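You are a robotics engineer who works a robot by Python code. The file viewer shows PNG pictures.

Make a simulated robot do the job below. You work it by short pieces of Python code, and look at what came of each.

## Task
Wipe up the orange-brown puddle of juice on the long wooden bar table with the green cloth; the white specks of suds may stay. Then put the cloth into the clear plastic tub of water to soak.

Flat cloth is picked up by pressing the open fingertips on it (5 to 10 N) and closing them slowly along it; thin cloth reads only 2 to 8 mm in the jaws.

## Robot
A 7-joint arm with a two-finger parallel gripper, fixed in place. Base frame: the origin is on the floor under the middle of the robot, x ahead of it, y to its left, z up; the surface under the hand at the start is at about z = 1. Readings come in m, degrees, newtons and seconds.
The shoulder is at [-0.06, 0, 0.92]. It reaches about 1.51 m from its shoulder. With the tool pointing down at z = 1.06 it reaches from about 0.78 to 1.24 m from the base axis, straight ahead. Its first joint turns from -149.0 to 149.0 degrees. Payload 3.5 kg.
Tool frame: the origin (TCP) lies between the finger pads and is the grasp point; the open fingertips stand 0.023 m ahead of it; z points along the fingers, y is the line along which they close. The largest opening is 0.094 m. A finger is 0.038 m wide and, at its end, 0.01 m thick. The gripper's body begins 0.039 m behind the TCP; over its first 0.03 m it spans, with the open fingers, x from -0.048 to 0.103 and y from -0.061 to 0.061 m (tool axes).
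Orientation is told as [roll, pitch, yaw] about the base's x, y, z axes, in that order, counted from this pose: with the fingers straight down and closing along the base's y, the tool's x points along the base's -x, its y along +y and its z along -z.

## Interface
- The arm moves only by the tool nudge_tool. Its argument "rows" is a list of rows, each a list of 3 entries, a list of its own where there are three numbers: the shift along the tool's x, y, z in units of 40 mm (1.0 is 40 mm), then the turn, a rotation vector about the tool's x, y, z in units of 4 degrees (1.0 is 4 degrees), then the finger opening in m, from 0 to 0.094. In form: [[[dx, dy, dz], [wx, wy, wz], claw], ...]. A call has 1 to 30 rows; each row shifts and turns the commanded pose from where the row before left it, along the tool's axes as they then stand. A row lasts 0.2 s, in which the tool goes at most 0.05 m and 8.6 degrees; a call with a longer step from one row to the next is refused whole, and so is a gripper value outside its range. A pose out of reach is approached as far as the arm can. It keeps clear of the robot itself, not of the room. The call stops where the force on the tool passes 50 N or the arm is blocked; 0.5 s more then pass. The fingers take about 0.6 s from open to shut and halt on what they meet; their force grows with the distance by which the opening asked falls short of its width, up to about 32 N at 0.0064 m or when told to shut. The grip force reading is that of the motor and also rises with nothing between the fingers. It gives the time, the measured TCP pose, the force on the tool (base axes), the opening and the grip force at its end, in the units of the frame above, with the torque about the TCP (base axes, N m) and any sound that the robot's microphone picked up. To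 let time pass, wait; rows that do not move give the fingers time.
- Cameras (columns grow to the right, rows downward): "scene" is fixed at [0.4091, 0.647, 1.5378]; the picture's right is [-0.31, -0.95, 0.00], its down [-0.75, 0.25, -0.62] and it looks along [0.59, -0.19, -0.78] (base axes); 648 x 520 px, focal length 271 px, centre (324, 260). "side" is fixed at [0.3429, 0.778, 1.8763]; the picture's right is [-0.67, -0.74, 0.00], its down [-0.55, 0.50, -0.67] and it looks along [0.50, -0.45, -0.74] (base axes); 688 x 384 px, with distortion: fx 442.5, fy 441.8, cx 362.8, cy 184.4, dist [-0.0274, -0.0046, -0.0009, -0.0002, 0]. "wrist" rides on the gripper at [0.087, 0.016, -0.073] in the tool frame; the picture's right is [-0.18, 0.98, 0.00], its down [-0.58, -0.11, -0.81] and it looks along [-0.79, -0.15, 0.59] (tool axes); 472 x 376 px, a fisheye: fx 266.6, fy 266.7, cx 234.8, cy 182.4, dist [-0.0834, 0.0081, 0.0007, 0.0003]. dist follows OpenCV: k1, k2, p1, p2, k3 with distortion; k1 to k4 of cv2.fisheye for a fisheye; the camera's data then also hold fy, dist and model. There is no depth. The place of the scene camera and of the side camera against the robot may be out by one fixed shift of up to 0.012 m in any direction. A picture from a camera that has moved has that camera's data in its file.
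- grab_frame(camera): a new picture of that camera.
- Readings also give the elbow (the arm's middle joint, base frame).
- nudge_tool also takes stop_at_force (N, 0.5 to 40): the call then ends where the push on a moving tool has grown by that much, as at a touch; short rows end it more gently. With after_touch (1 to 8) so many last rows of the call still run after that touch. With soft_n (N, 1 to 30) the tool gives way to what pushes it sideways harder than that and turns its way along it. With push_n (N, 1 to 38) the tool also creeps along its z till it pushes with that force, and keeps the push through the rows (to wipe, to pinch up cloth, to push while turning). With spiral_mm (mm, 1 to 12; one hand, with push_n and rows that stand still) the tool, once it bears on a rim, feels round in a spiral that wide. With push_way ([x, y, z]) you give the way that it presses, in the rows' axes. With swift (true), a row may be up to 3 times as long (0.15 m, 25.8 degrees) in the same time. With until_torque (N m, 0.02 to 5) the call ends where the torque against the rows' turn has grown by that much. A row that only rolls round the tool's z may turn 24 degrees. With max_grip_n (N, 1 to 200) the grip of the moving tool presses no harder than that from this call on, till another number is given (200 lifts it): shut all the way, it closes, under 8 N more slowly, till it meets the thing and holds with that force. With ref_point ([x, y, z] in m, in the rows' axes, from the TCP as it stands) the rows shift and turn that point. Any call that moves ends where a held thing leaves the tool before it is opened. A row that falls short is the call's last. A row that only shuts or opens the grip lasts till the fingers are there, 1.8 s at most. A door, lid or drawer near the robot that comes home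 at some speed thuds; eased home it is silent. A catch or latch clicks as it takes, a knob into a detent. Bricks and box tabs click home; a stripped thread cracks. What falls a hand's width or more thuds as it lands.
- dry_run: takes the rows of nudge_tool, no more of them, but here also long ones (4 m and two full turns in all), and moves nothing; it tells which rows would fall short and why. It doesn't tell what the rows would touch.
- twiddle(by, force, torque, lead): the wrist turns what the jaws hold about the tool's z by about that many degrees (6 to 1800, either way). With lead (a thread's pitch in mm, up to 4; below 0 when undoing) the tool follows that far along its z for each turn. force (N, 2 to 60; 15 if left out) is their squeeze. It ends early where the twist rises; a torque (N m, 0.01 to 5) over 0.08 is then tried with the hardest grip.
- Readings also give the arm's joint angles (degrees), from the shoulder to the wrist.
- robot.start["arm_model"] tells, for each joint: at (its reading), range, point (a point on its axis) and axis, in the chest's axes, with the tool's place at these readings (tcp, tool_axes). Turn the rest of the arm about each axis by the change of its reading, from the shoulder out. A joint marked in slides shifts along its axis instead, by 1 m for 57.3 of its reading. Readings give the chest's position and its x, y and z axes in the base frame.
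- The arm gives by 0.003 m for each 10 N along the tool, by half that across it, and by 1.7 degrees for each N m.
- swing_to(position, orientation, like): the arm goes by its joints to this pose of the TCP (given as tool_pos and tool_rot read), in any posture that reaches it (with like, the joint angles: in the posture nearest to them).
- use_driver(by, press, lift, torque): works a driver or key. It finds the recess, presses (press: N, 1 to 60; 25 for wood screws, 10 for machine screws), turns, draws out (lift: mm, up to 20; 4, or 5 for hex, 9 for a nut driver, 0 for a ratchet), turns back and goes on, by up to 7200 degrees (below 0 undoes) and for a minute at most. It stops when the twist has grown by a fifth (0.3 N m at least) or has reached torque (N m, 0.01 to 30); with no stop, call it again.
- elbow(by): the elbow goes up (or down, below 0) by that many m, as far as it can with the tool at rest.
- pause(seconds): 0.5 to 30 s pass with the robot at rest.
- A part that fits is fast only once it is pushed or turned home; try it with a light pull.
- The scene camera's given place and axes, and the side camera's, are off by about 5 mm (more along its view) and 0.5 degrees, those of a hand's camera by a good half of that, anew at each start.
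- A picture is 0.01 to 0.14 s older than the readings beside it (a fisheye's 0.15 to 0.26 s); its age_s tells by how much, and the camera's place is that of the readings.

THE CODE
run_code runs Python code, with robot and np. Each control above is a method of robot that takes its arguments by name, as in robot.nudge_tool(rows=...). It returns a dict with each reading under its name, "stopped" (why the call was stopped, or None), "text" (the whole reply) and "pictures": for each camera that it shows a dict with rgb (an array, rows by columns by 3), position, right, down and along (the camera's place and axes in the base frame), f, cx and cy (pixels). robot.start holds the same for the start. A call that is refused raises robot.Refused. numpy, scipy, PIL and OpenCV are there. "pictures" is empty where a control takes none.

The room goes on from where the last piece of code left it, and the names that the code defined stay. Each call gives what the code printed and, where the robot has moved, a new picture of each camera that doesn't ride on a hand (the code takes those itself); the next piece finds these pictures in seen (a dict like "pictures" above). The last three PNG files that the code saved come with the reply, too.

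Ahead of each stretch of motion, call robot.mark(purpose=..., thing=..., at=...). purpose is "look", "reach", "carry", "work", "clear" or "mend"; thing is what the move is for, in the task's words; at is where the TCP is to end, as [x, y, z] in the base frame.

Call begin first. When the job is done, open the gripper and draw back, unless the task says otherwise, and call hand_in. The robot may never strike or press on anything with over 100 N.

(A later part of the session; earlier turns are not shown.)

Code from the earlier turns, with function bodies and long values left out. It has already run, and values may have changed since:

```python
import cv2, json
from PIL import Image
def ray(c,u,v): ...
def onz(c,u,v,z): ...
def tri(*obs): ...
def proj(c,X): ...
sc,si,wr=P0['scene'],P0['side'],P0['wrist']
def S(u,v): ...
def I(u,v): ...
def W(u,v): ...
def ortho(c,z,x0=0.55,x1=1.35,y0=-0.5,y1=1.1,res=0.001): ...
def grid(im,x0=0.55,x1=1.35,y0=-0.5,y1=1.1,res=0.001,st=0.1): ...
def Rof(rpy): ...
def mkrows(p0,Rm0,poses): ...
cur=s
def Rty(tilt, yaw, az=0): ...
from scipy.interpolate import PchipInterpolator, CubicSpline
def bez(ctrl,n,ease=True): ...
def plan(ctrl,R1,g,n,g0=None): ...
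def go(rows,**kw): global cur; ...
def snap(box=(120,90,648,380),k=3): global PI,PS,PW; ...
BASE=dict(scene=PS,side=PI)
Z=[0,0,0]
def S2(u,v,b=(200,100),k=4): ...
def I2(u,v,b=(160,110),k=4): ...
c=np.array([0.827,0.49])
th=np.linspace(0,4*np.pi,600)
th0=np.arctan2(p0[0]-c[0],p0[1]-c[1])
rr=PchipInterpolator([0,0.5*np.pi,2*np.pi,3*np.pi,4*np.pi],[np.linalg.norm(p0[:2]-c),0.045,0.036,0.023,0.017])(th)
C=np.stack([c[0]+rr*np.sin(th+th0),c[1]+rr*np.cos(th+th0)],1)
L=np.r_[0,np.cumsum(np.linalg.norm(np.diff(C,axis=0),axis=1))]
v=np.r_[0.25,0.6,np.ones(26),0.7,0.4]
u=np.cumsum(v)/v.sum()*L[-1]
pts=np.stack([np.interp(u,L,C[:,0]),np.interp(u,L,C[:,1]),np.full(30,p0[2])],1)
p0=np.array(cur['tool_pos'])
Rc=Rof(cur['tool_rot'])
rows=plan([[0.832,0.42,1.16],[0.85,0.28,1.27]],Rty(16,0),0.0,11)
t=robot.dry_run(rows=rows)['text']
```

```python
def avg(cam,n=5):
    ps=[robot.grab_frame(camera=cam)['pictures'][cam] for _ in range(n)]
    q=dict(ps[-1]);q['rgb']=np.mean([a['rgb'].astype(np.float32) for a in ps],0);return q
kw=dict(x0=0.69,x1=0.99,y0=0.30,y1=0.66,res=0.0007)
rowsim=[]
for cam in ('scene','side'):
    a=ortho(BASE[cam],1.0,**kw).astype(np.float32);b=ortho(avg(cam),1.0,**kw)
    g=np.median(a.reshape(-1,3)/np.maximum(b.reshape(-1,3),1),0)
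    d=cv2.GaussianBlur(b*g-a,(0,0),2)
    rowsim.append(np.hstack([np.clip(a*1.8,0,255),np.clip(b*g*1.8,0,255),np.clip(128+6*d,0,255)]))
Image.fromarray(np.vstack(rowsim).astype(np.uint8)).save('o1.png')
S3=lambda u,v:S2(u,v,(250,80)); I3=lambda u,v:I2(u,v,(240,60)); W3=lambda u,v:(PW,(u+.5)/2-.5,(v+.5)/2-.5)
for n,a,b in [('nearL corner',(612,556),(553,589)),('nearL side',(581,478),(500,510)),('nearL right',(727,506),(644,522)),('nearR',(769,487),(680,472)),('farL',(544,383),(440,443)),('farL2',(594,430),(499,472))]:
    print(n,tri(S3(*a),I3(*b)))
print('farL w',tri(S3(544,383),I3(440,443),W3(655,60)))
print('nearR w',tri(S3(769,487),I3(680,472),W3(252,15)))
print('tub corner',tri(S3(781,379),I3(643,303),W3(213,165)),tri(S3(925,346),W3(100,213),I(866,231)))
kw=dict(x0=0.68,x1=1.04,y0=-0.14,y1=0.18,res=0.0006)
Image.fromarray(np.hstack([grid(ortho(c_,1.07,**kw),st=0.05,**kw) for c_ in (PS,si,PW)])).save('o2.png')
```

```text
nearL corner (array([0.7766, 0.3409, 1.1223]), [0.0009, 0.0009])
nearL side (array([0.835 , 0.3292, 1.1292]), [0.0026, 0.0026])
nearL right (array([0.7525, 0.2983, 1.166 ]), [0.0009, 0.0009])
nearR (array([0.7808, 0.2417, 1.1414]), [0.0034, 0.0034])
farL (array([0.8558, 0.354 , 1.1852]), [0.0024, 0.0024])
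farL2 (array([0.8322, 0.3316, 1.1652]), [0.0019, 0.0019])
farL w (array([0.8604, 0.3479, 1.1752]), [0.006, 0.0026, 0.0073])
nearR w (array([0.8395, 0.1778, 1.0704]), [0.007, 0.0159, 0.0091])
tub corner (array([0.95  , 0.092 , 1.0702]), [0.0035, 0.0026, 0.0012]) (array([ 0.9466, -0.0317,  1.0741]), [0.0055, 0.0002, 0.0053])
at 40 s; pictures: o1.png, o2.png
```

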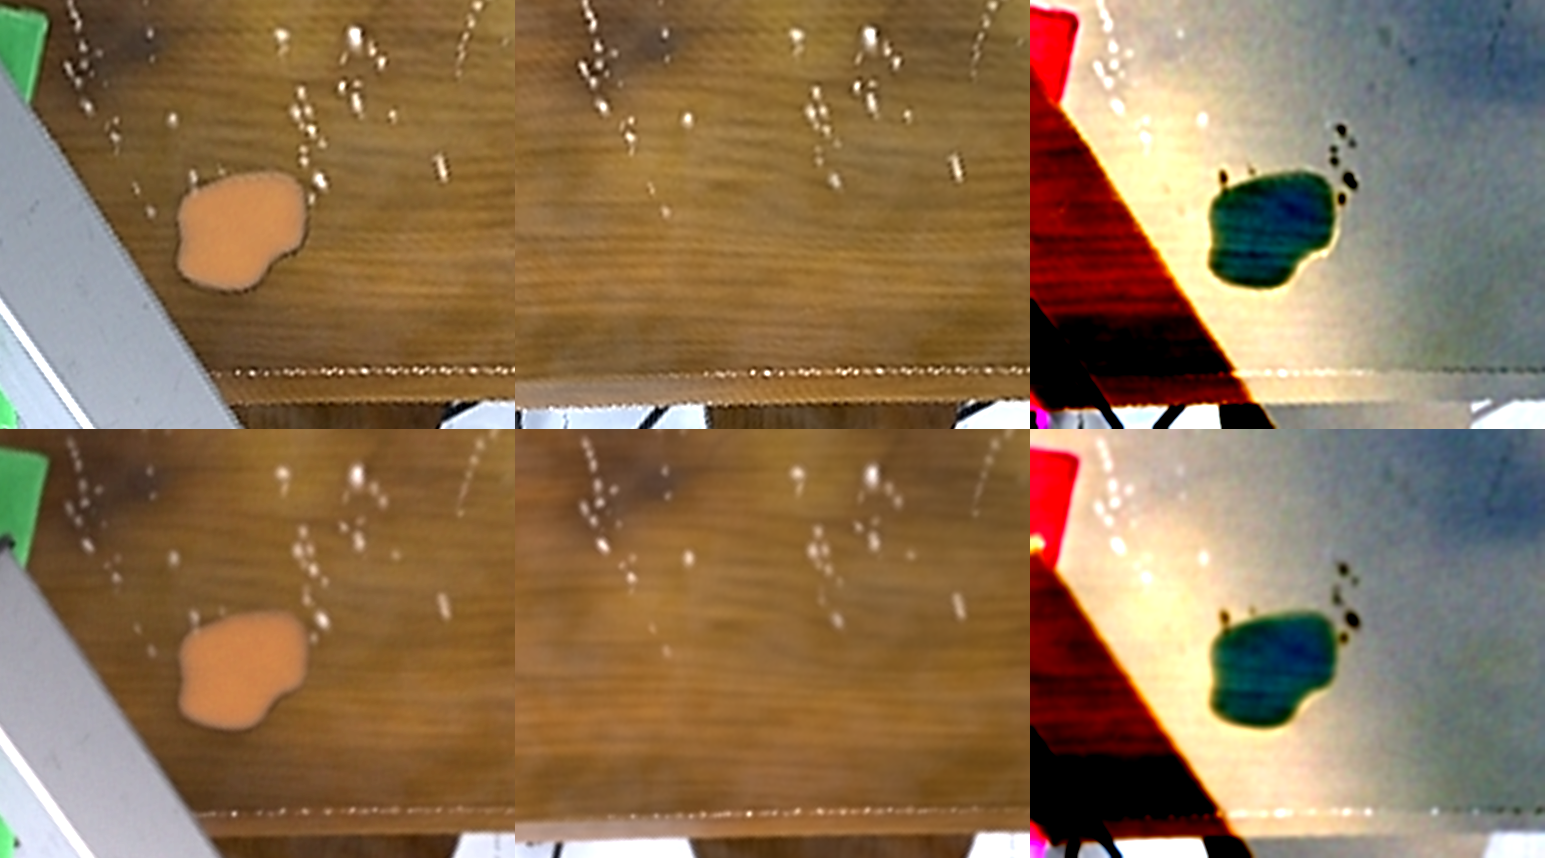

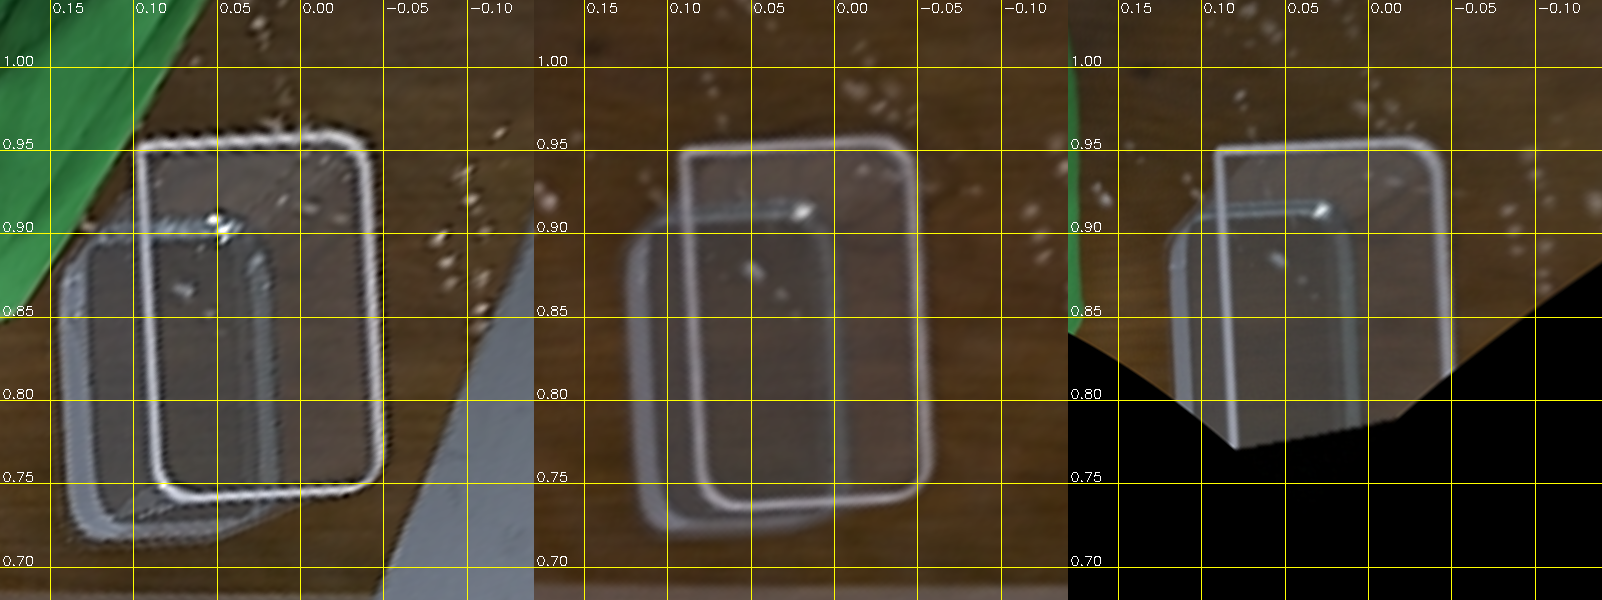

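```python
def gmask(c):
    a=c['rgb'].astype(int);return (a[...,1]>a[...,0]+25)&(a[...,1]>a[...,2]+22)
def hull(cams,ctr):
    xs=np.arange(-0.15,0.15,0.003);ys=np.arange(-0.15,0.15,0.003);zs=np.arange(-0.22,-0.02,0.005)
    G=np.stack(np.meshgrid(xs,ys,zs,indexing='ij'),-1).reshape(-1,3)
    keep=np.linalg.norm(G-[0.006,0,-0.02],axis=1)<0.195
    for c_,ct in cams:
        uv=np.round(proj(c_,G+ct)).astype(int);m=cv2.dilate(gmask(c_).astype(np.uint8),np.ones((3,3),np.uint8))>0
        ins=(uv[:,0]>=0)&(uv[:,0]<m.shape[1])&(uv[:,1]>=0)&(uv[:,1]<m.shape[0])
        ok=np.ones(len(G),bool);ok[ins]=m[uv[ins,1],uv[ins,0]];keep&=ok
    V=keep.reshape(len(xs),len(ys),len(zs));tiles=[]
    for z in (-0.06,-0.08,-0.1,-0.12,-0.14,-0.16,-0.18,-0.2):
        k=np.argmin(abs(zs-z));im=np.repeat((V[::-1,::-1,k]*200).astype(np.uint8)[...,None],3,2)
        im=cv2.resize(im,None,fx=4,fy=4,interpolation=cv2.INTER_NEAREST)
        im=grid(im,-0.15,0.15,-0.15,0.15,0.00075,0.05);cv2.putText(im,'z%.2f'%z,(300,390),0,0.6,(0,255,255));tiles.append(im)
    Image.fromarray(np.vstack([np.hstack(tiles[:4]),np.hstack(tiles[4:])])).save('o1.png')
ct1=np.array(cur['tool_pos']);cams1=[(PS,ct1),(PI,ct1),(PW,ct1)]
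hull(cams1,ct1)
print(proj(PS,ct1+[0.006,0,-0.022]),proj(PI,ct1+[0.006,0,-0.022]))
```

```text
[[425.06210161 143.07808919]] [[374.77566508 134.25750328]]
at 40 s; pictures: o1.png
```

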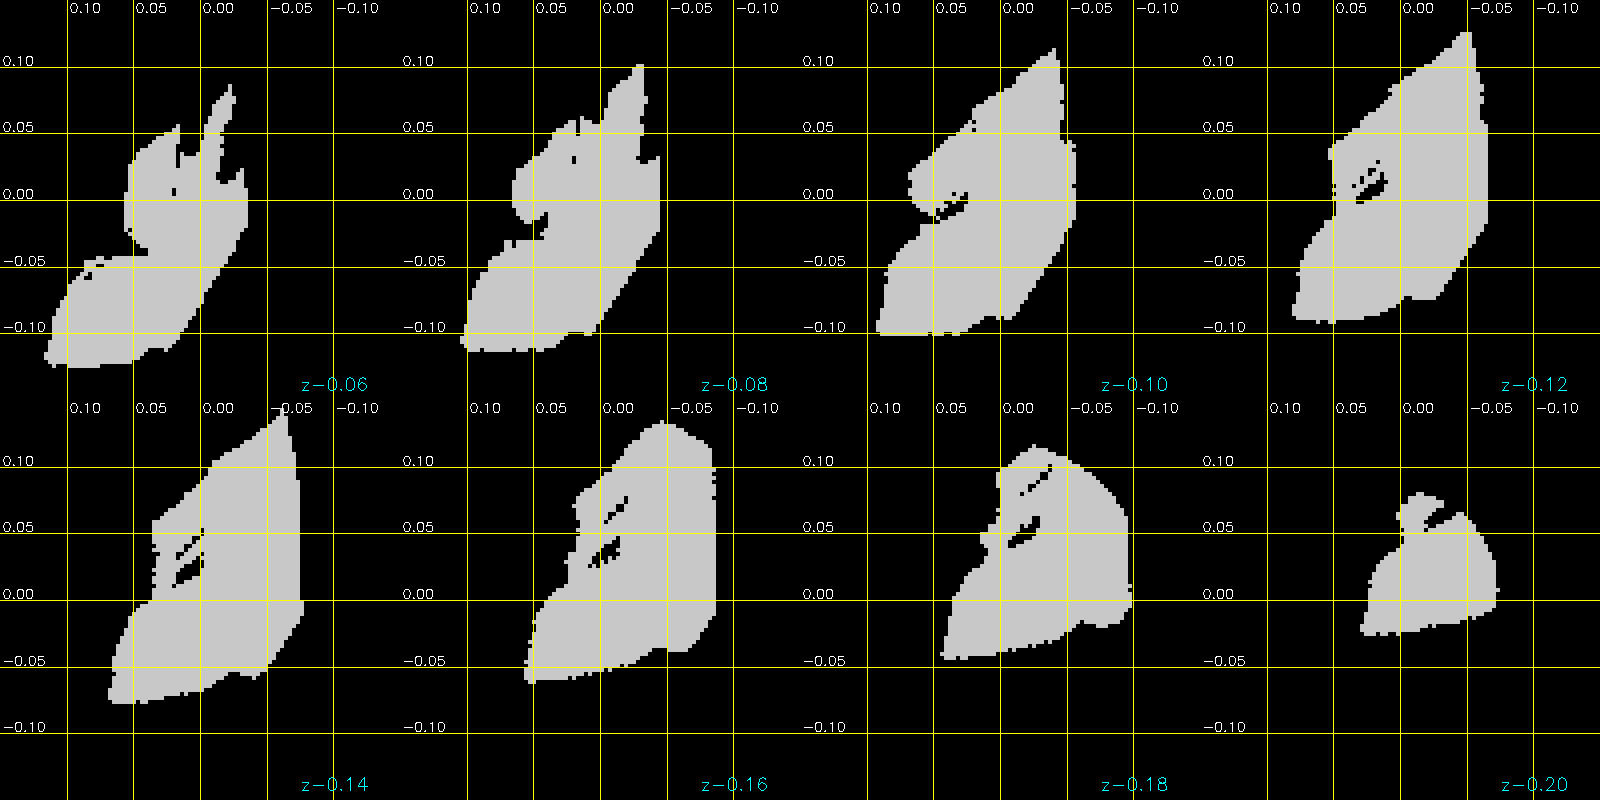

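```python
rows=plan([[0.858,0.13,1.30],[0.865,0.013,1.27]],Rty(17,0),0.0,12)
t=robot.dry_run(rows=rows)['text'];print(t)
if 'every row' in t:
    robot.mark(purpose='carry',thing='green cloth',at=[0.865,0.013,1.27])
    go(rows)
snap((400,60,600,260),5)
Image.fromarray(PI['rgb']).crop((370,10,570,210)).resize((1000,1000),Image.LANCZOS).save('si.png')
```

```text
every row is in reach
clock: 44.4
tool_pos: [0.8667, 0.0131, 1.2684]
tool_rot: [0.2, -16.9, 0.1]
force: [-0.2, 0.0, -0.4]
torque: [0.0, 0.0, -0.04]
finger_gap: 0.0081
finger_force: 12.1
joint angles: [-0.8, 120.4, 12.6, 14.7, 0.0, -103.5, 0.7]
joints allow a turn about the tool's z of: [170.0, -170.0] 
stopped: None
at 45 s; pictures: scene, side, w.png, sc.png, si.png
```

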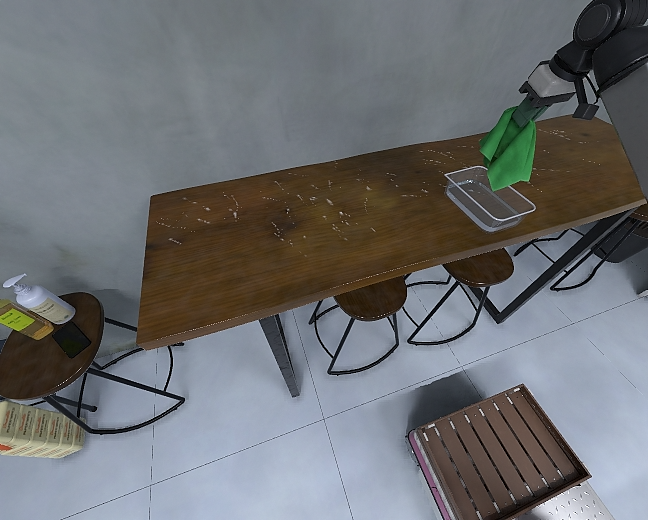

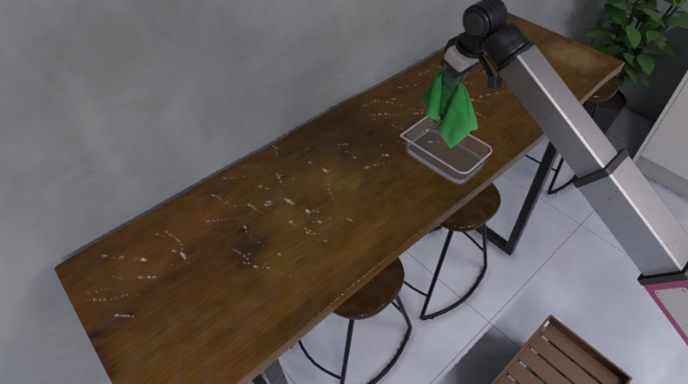

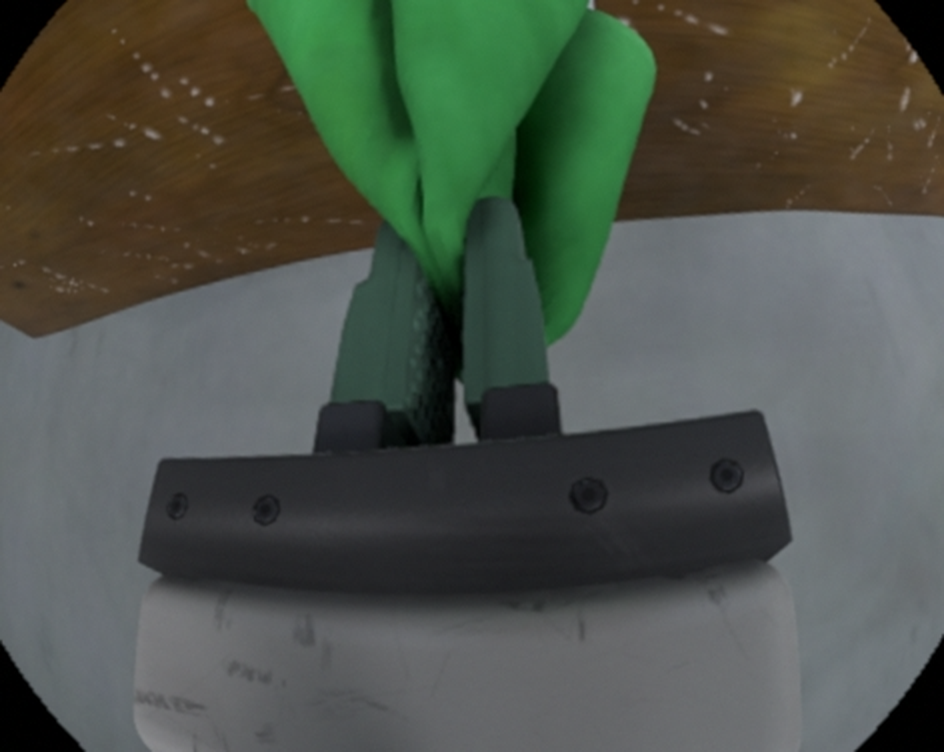

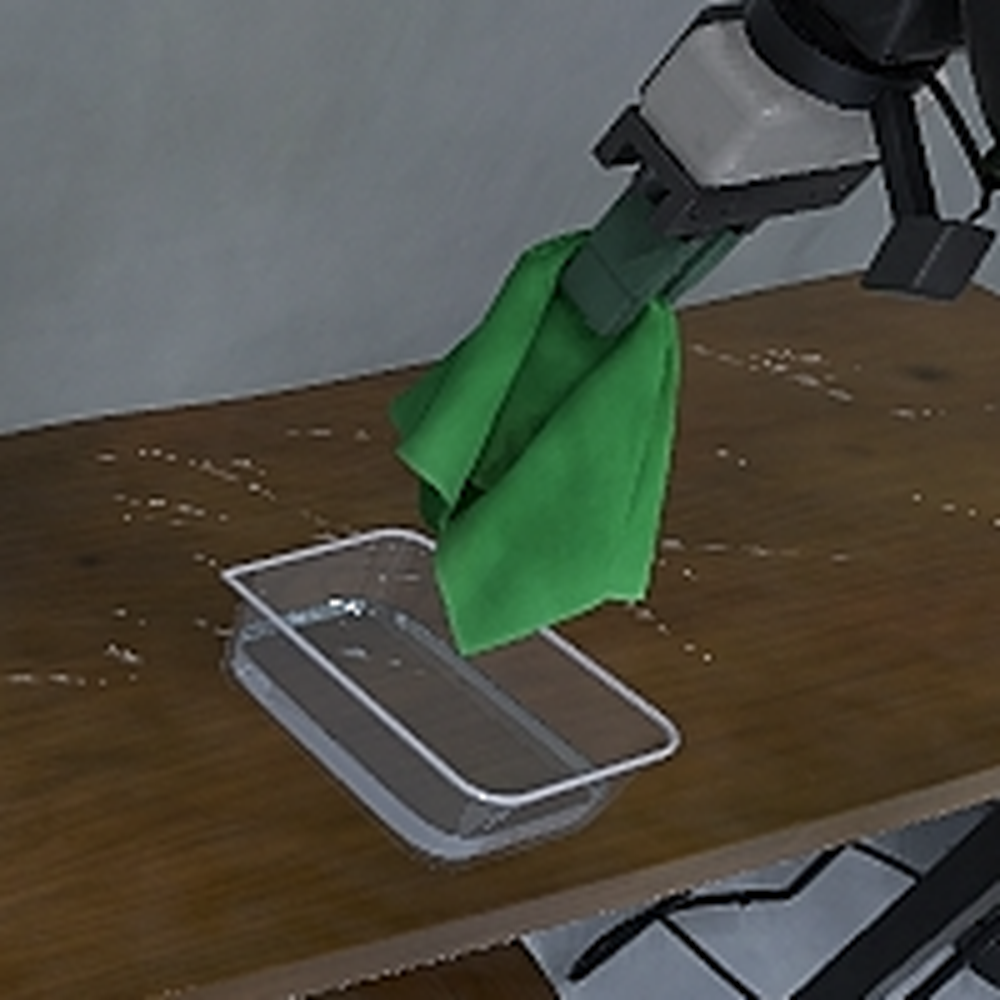

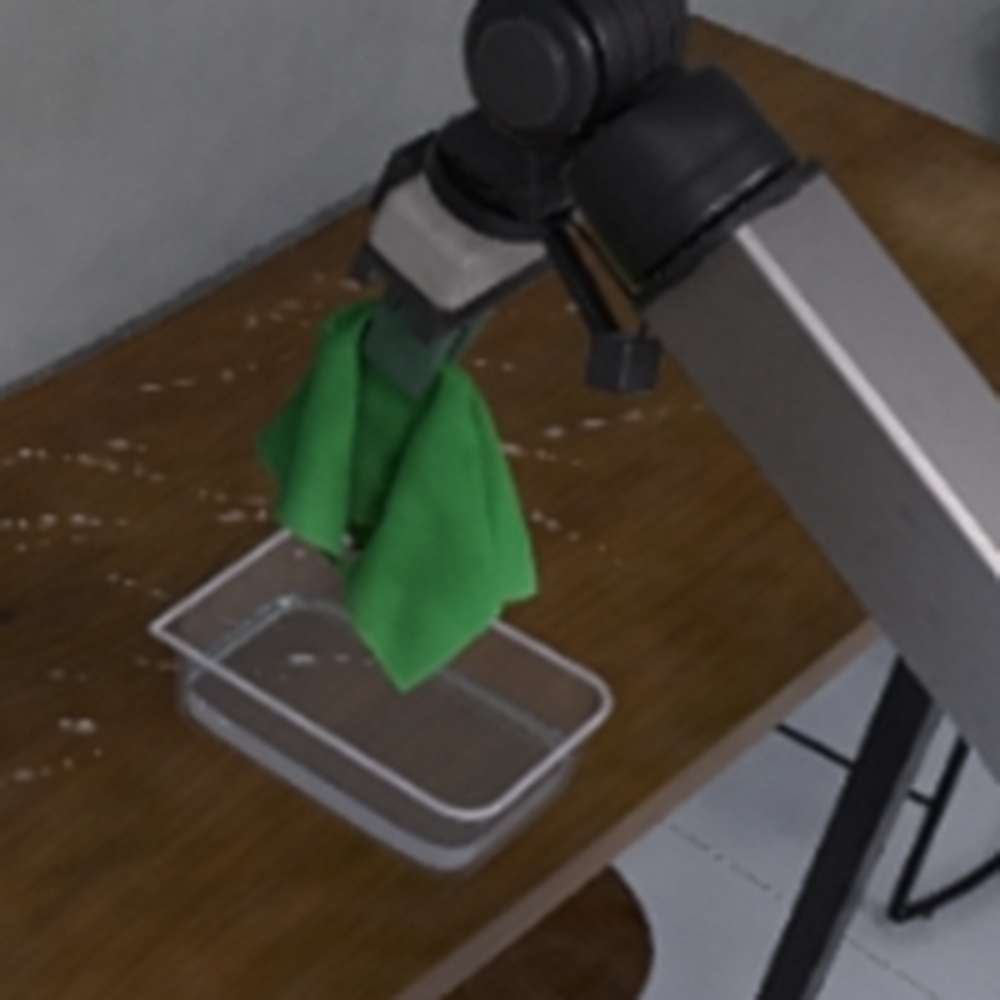

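```python
ct2=np.array(cur['tool_pos'])
def sh(c,d): q=dict(c);q['position']=np.array(c['position'])+d;return q
A,B=sh(cams1[0][0],ct2-ct1),sh(cams1[1][0],ct2-ct1)
f=lambda c,b,k:(lambda u,v:(c,b[0]+(u+.5)/k-.5,b[1]+(v+.5)/k-.5))
a1,b1,a2,b2=f(A,(250,80),4),f(B,(240,60),4),f(PS,(400,60),5),f(PI,(370,10),5)
print('nearL',tri(a1(612,556),b1(553,589),a2(463,655),b2(403,692)))
print('nearL side',tri(a1(581,478),b1(500,510),a2(436,570),b2(344,600)))
print('nearL right',tri(a1(727,506),b1(644,522),a2(605,598),b2(500,615)))
print('nearR',tri(a1(769,487),b1(680,472),a2(645,600),b2(537,592)))
print('farL',tri(a1(544,383),b1(440,443),a2(398,453),b2(277,515)))
print('farR',tri(a2(390,410),b2(257,447)))
print('fingertip',tri(a1(693,285),b1(555,338),a2(607,337),b2(420,398)))
hull(cams1+[(PS,ct2),(PI,ct2)],ct2)
```

```text
nearL (array([0.8015, 0.0696, 1.1128]), [0.0011, 0.0021, 0.0052, 0.0038])
nearL side (array([0.8476, 0.0659, 1.1355]), [0.0043, 0.0012, 0.0024, 0.0053])
nearL right (array([0.7862, 0.0177, 1.1449]), [0.0034, 0.0039, 0.0056, 0.0029])
nearR (array([ 0.8021, -0.0315,  1.1279]), [0.008, 0.0046, 0.0042, 0.009])
farL (array([0.8813, 0.0839, 1.1804]), [0.0025, 0.0042, 0.0042, 0.004])
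farR (array([0.9476, 0.0266, 1.16  ]), [0.004, 0.004])
fingertip (array([0.8501, 0.0285, 1.2437]), [0.0022, 0.0035, 0.0047, 0.0036])
at 45 s; pictures: o1.png
```

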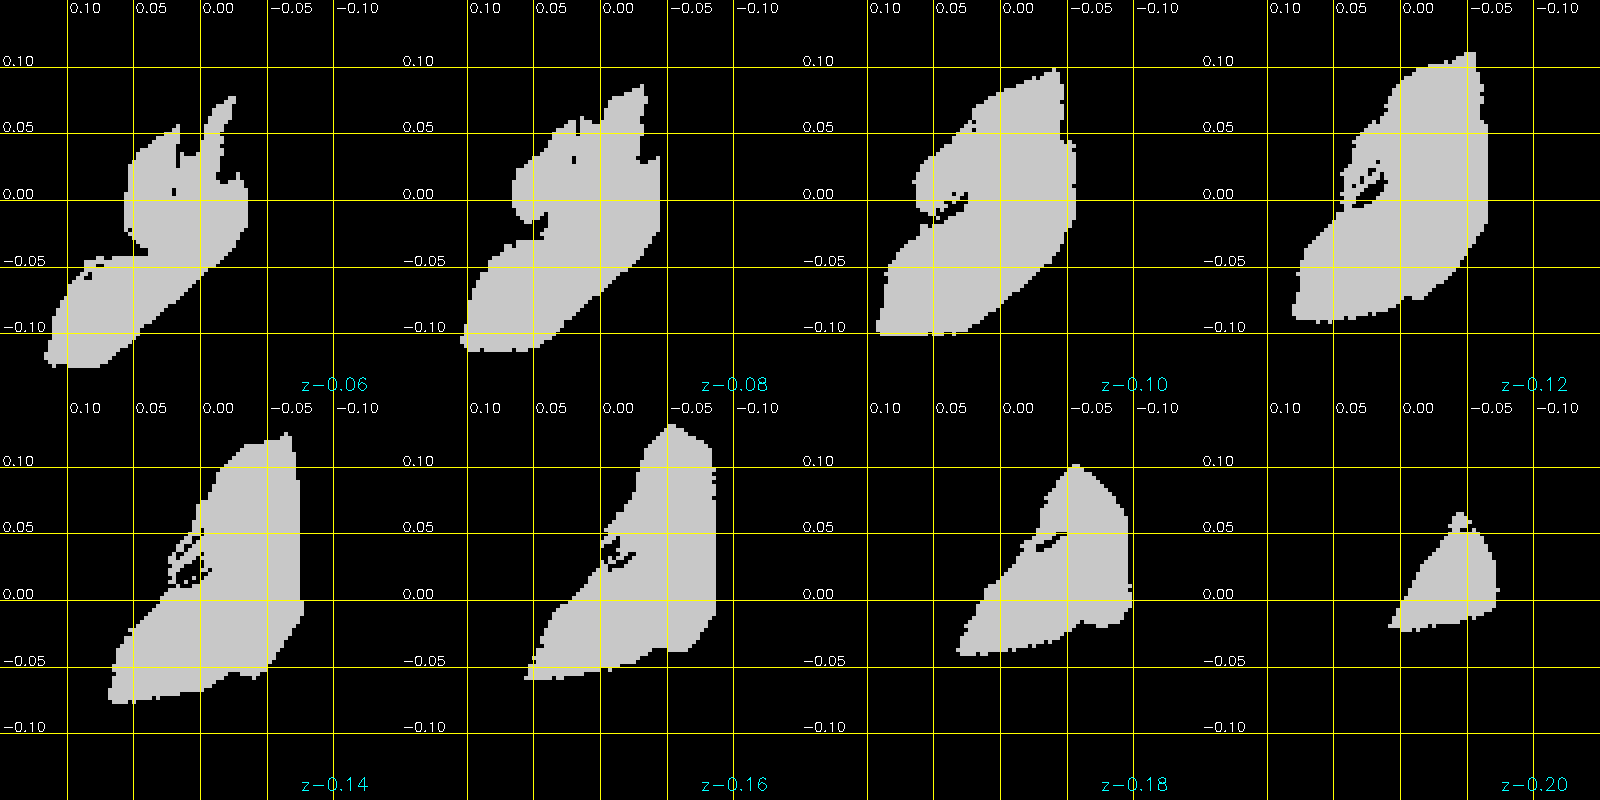

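```python
rows=plan([[0.838,0.016,1.25],[0.838,0.012,1.20],[0.843,0.003,1.15]],Rty(13,0),0.0,10)
t=robot.dry_run(rows=rows)['text'];print(t)
if 'every row' in t:
    robot.mark(purpose='carry',thing='green cloth',at=[0.855,0.015,1.075])
    go(rows)
snap((420,110,580,270),6)
Image.fromarray(PI['rgb']).crop((370,50,530,210)).resize((960,960),Image.LANCZOS).save('si.png')
```

```text
every row is in reach
clock: 50.0
tool_pos: [0.8424, 0.002, 1.1501]
tool_rot: [0.0, -13.6, -0.2]
force: [0.1, -0.2, 0.0]
torque: [0.01, -0.01, -0.04]
finger_gap: 0.0081
finger_force: 12.6
joint angles: [-0.1, 114.8, 10.7, 12.8, 0.0, -101.3, 0.3]
joints allow a turn about the tool's z of: [170.0, -170.0] 
stopped: None
at 50 s; pictures: scene, side, w.png, sc.png, si.png
```

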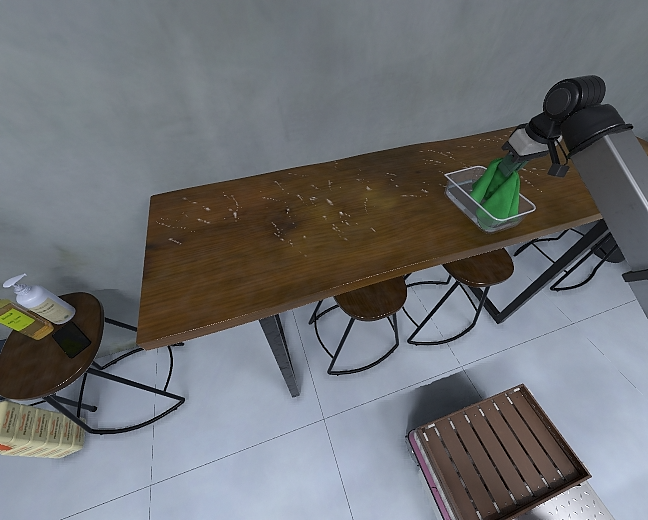

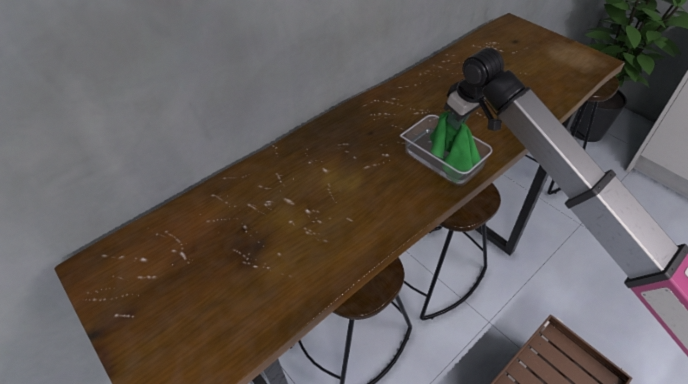

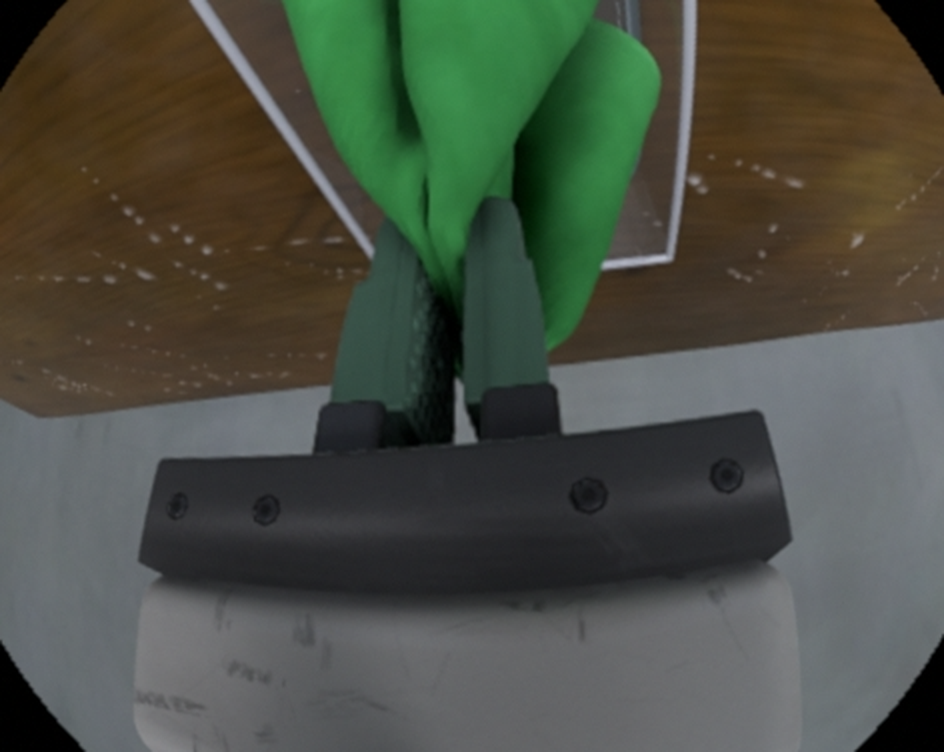

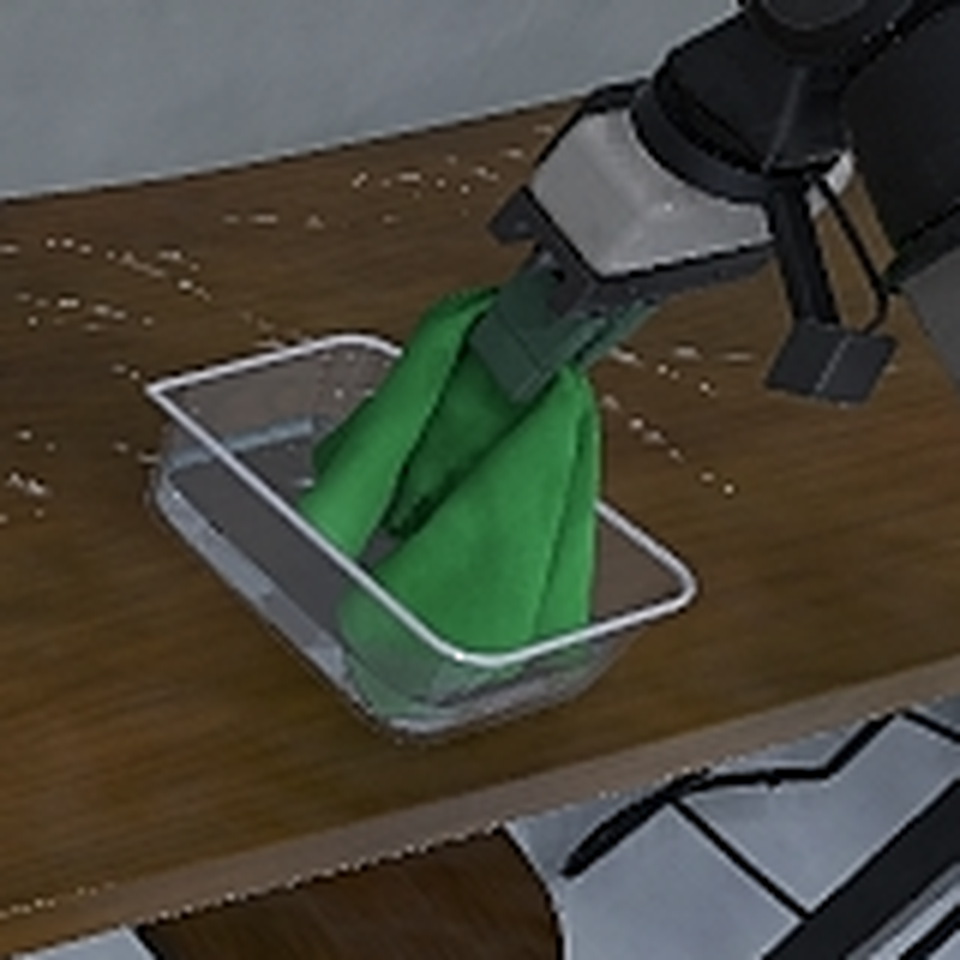

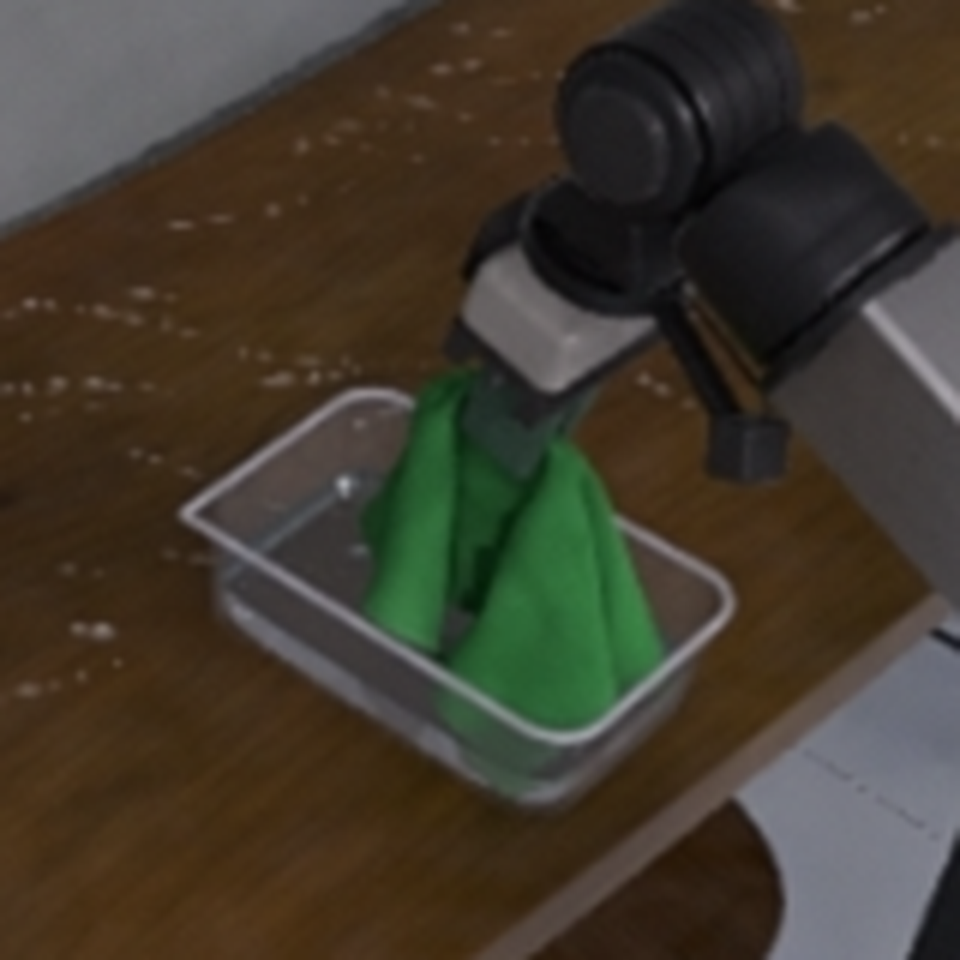

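```python
rows=plan([[0.85,0.004,1.11],[0.868,0.016,1.066]],Rty(9,0),0.0,8)
t=robot.dry_run(rows=rows)['text'];print(t)
if 'every row' in t:
    robot.mark(purpose='carry',thing='green cloth',at=[0.868,0.016,1.066])
    go(rows)
snap((420,110,580,270),6)
Image.fromarray(PI['rgb']).crop((370,50,530,210)).resize((960,960),Image.LANCZOS).save('si.png')
```

```text
every row is in reach
clock: 52.6
tool_pos: [0.8682, 0.0156, 1.067]
tool_rot: [-0.2, -8.6, 0.0]
force: [0.3, 0.1, 0.1]
torque: [-0.01, -0.04, 0.0]
finger_gap: 0.0081
finger_force: 11.9
joint angles: [-1.1, 109.3, 11.0, 12.9, -0.4, -100.8, 1.0]
joints allow a turn about the tool's z of: [170.0, -170.0] 
stopped: None
at 53 s; pictures: scene, side, w.png, sc.png, si.png
```

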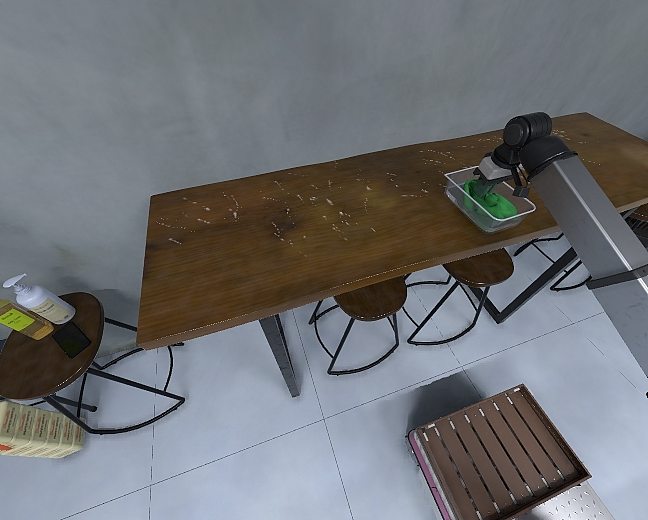

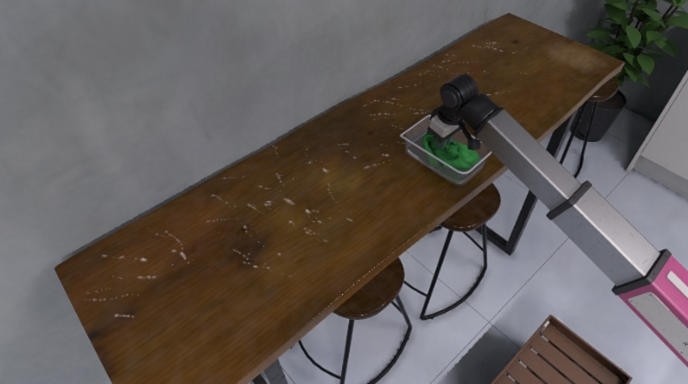

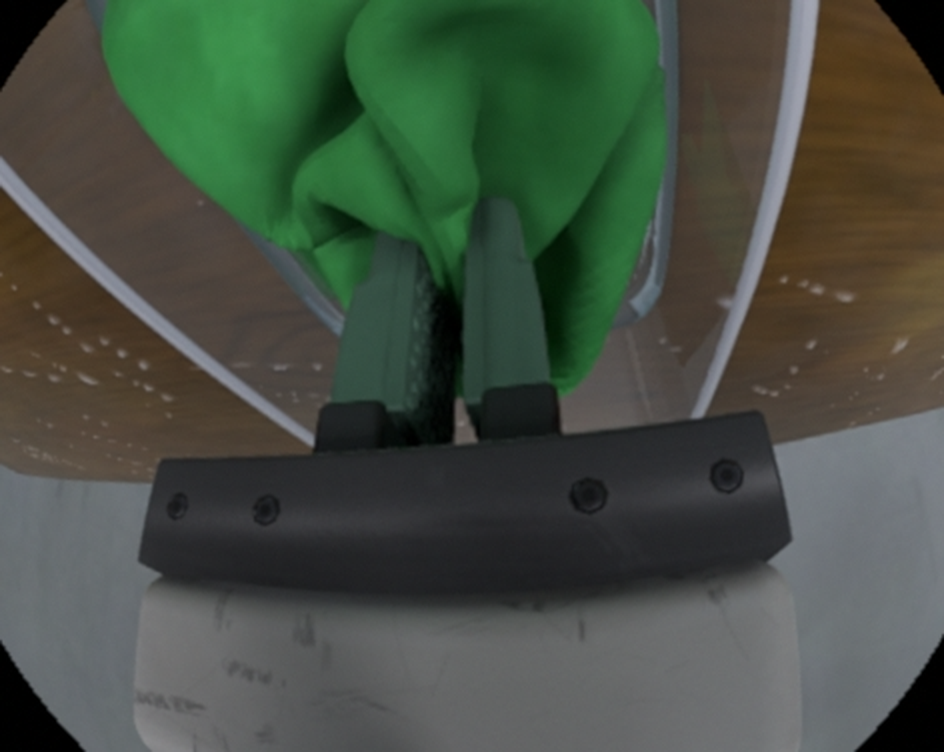

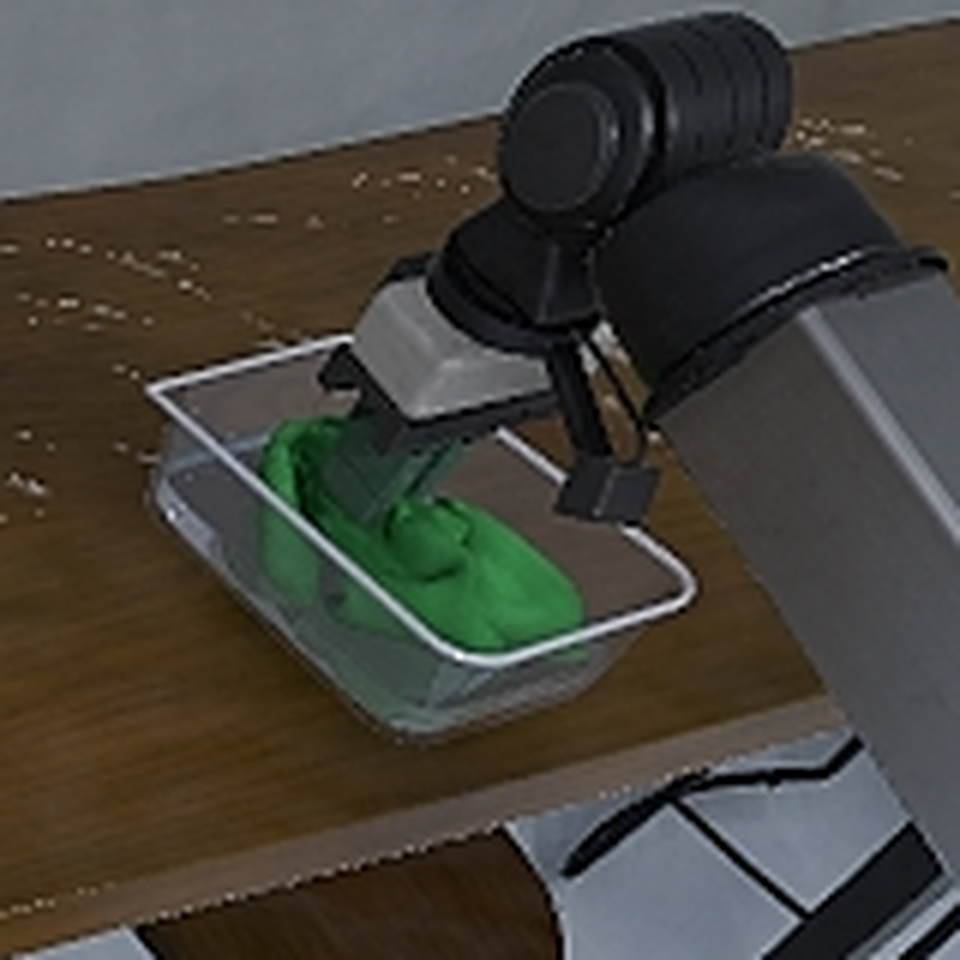

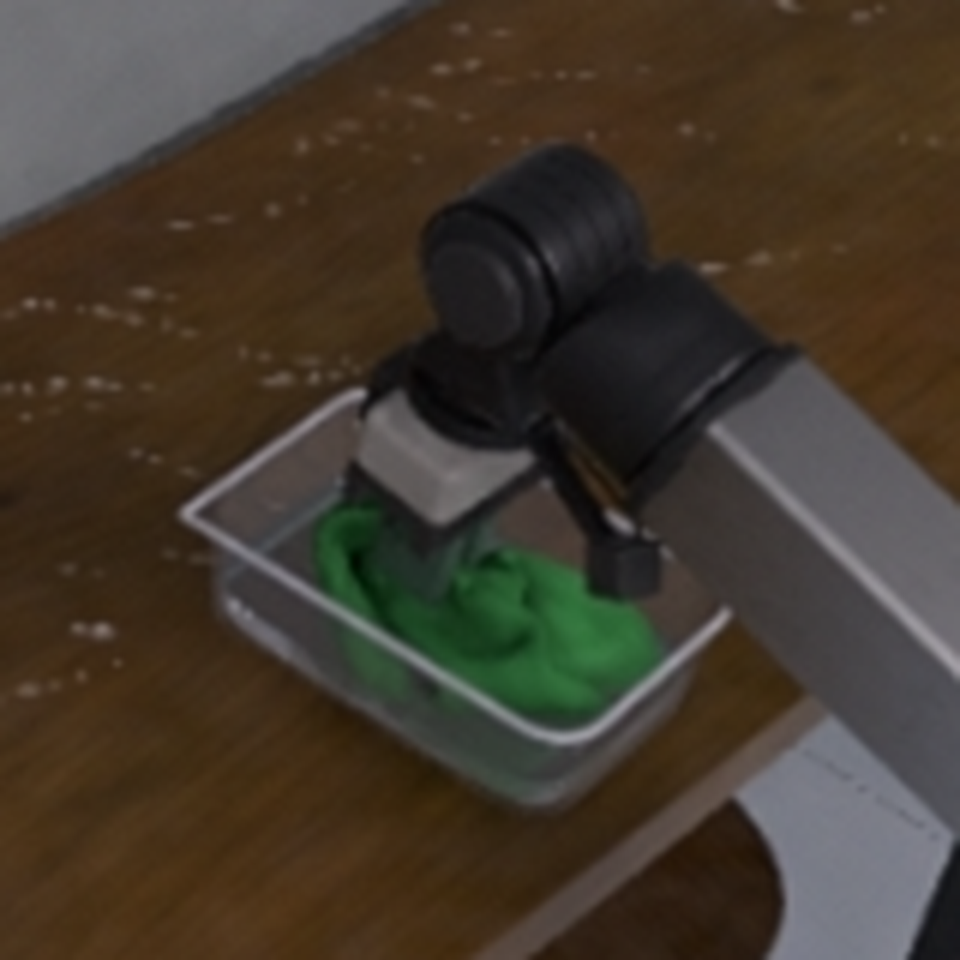

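```python
up=plan([[0.862,0.016,1.14],[0.84,0.016,1.23]],Rty(16,0),0.055,9)
for r_ in up[4:]: r_[2]=0.094
rows=[[Z,Z,0.055]]+up
t=robot.dry_run(rows=rows)['text'];print(t)
if 'every row' in t:
    robot.mark(purpose='clear',thing='green cloth',at=[0.84,0.016,1.23])
    go(rows)
snap((420,110,580,270),6)
Image.fromarray(PI['rgb']).crop((370,50,530,210)).resize((960,960),Image.LANCZOS).save('si.png')
```

```text
every row is in reach
clock: 59.8
tool_pos: [0.8397, 0.015, 1.2291]
tool_rot: [0.1, -16.3, -0.1]
force: [-0.1, -0.2, -1.2]
torque: [-0.02, 0.03, -0.02]
finger_gap: 0.0939
finger_force: 0.0
joint angles: [-1.0, 119.1, 11.5, 13.4, -0.2, -103.0, 1.0]
joints allow a turn about the tool's z of: [170.0, -170.0] 
stopped: None
at 60 s; pictures: scene, side, w.png, sc.png, si.png
```

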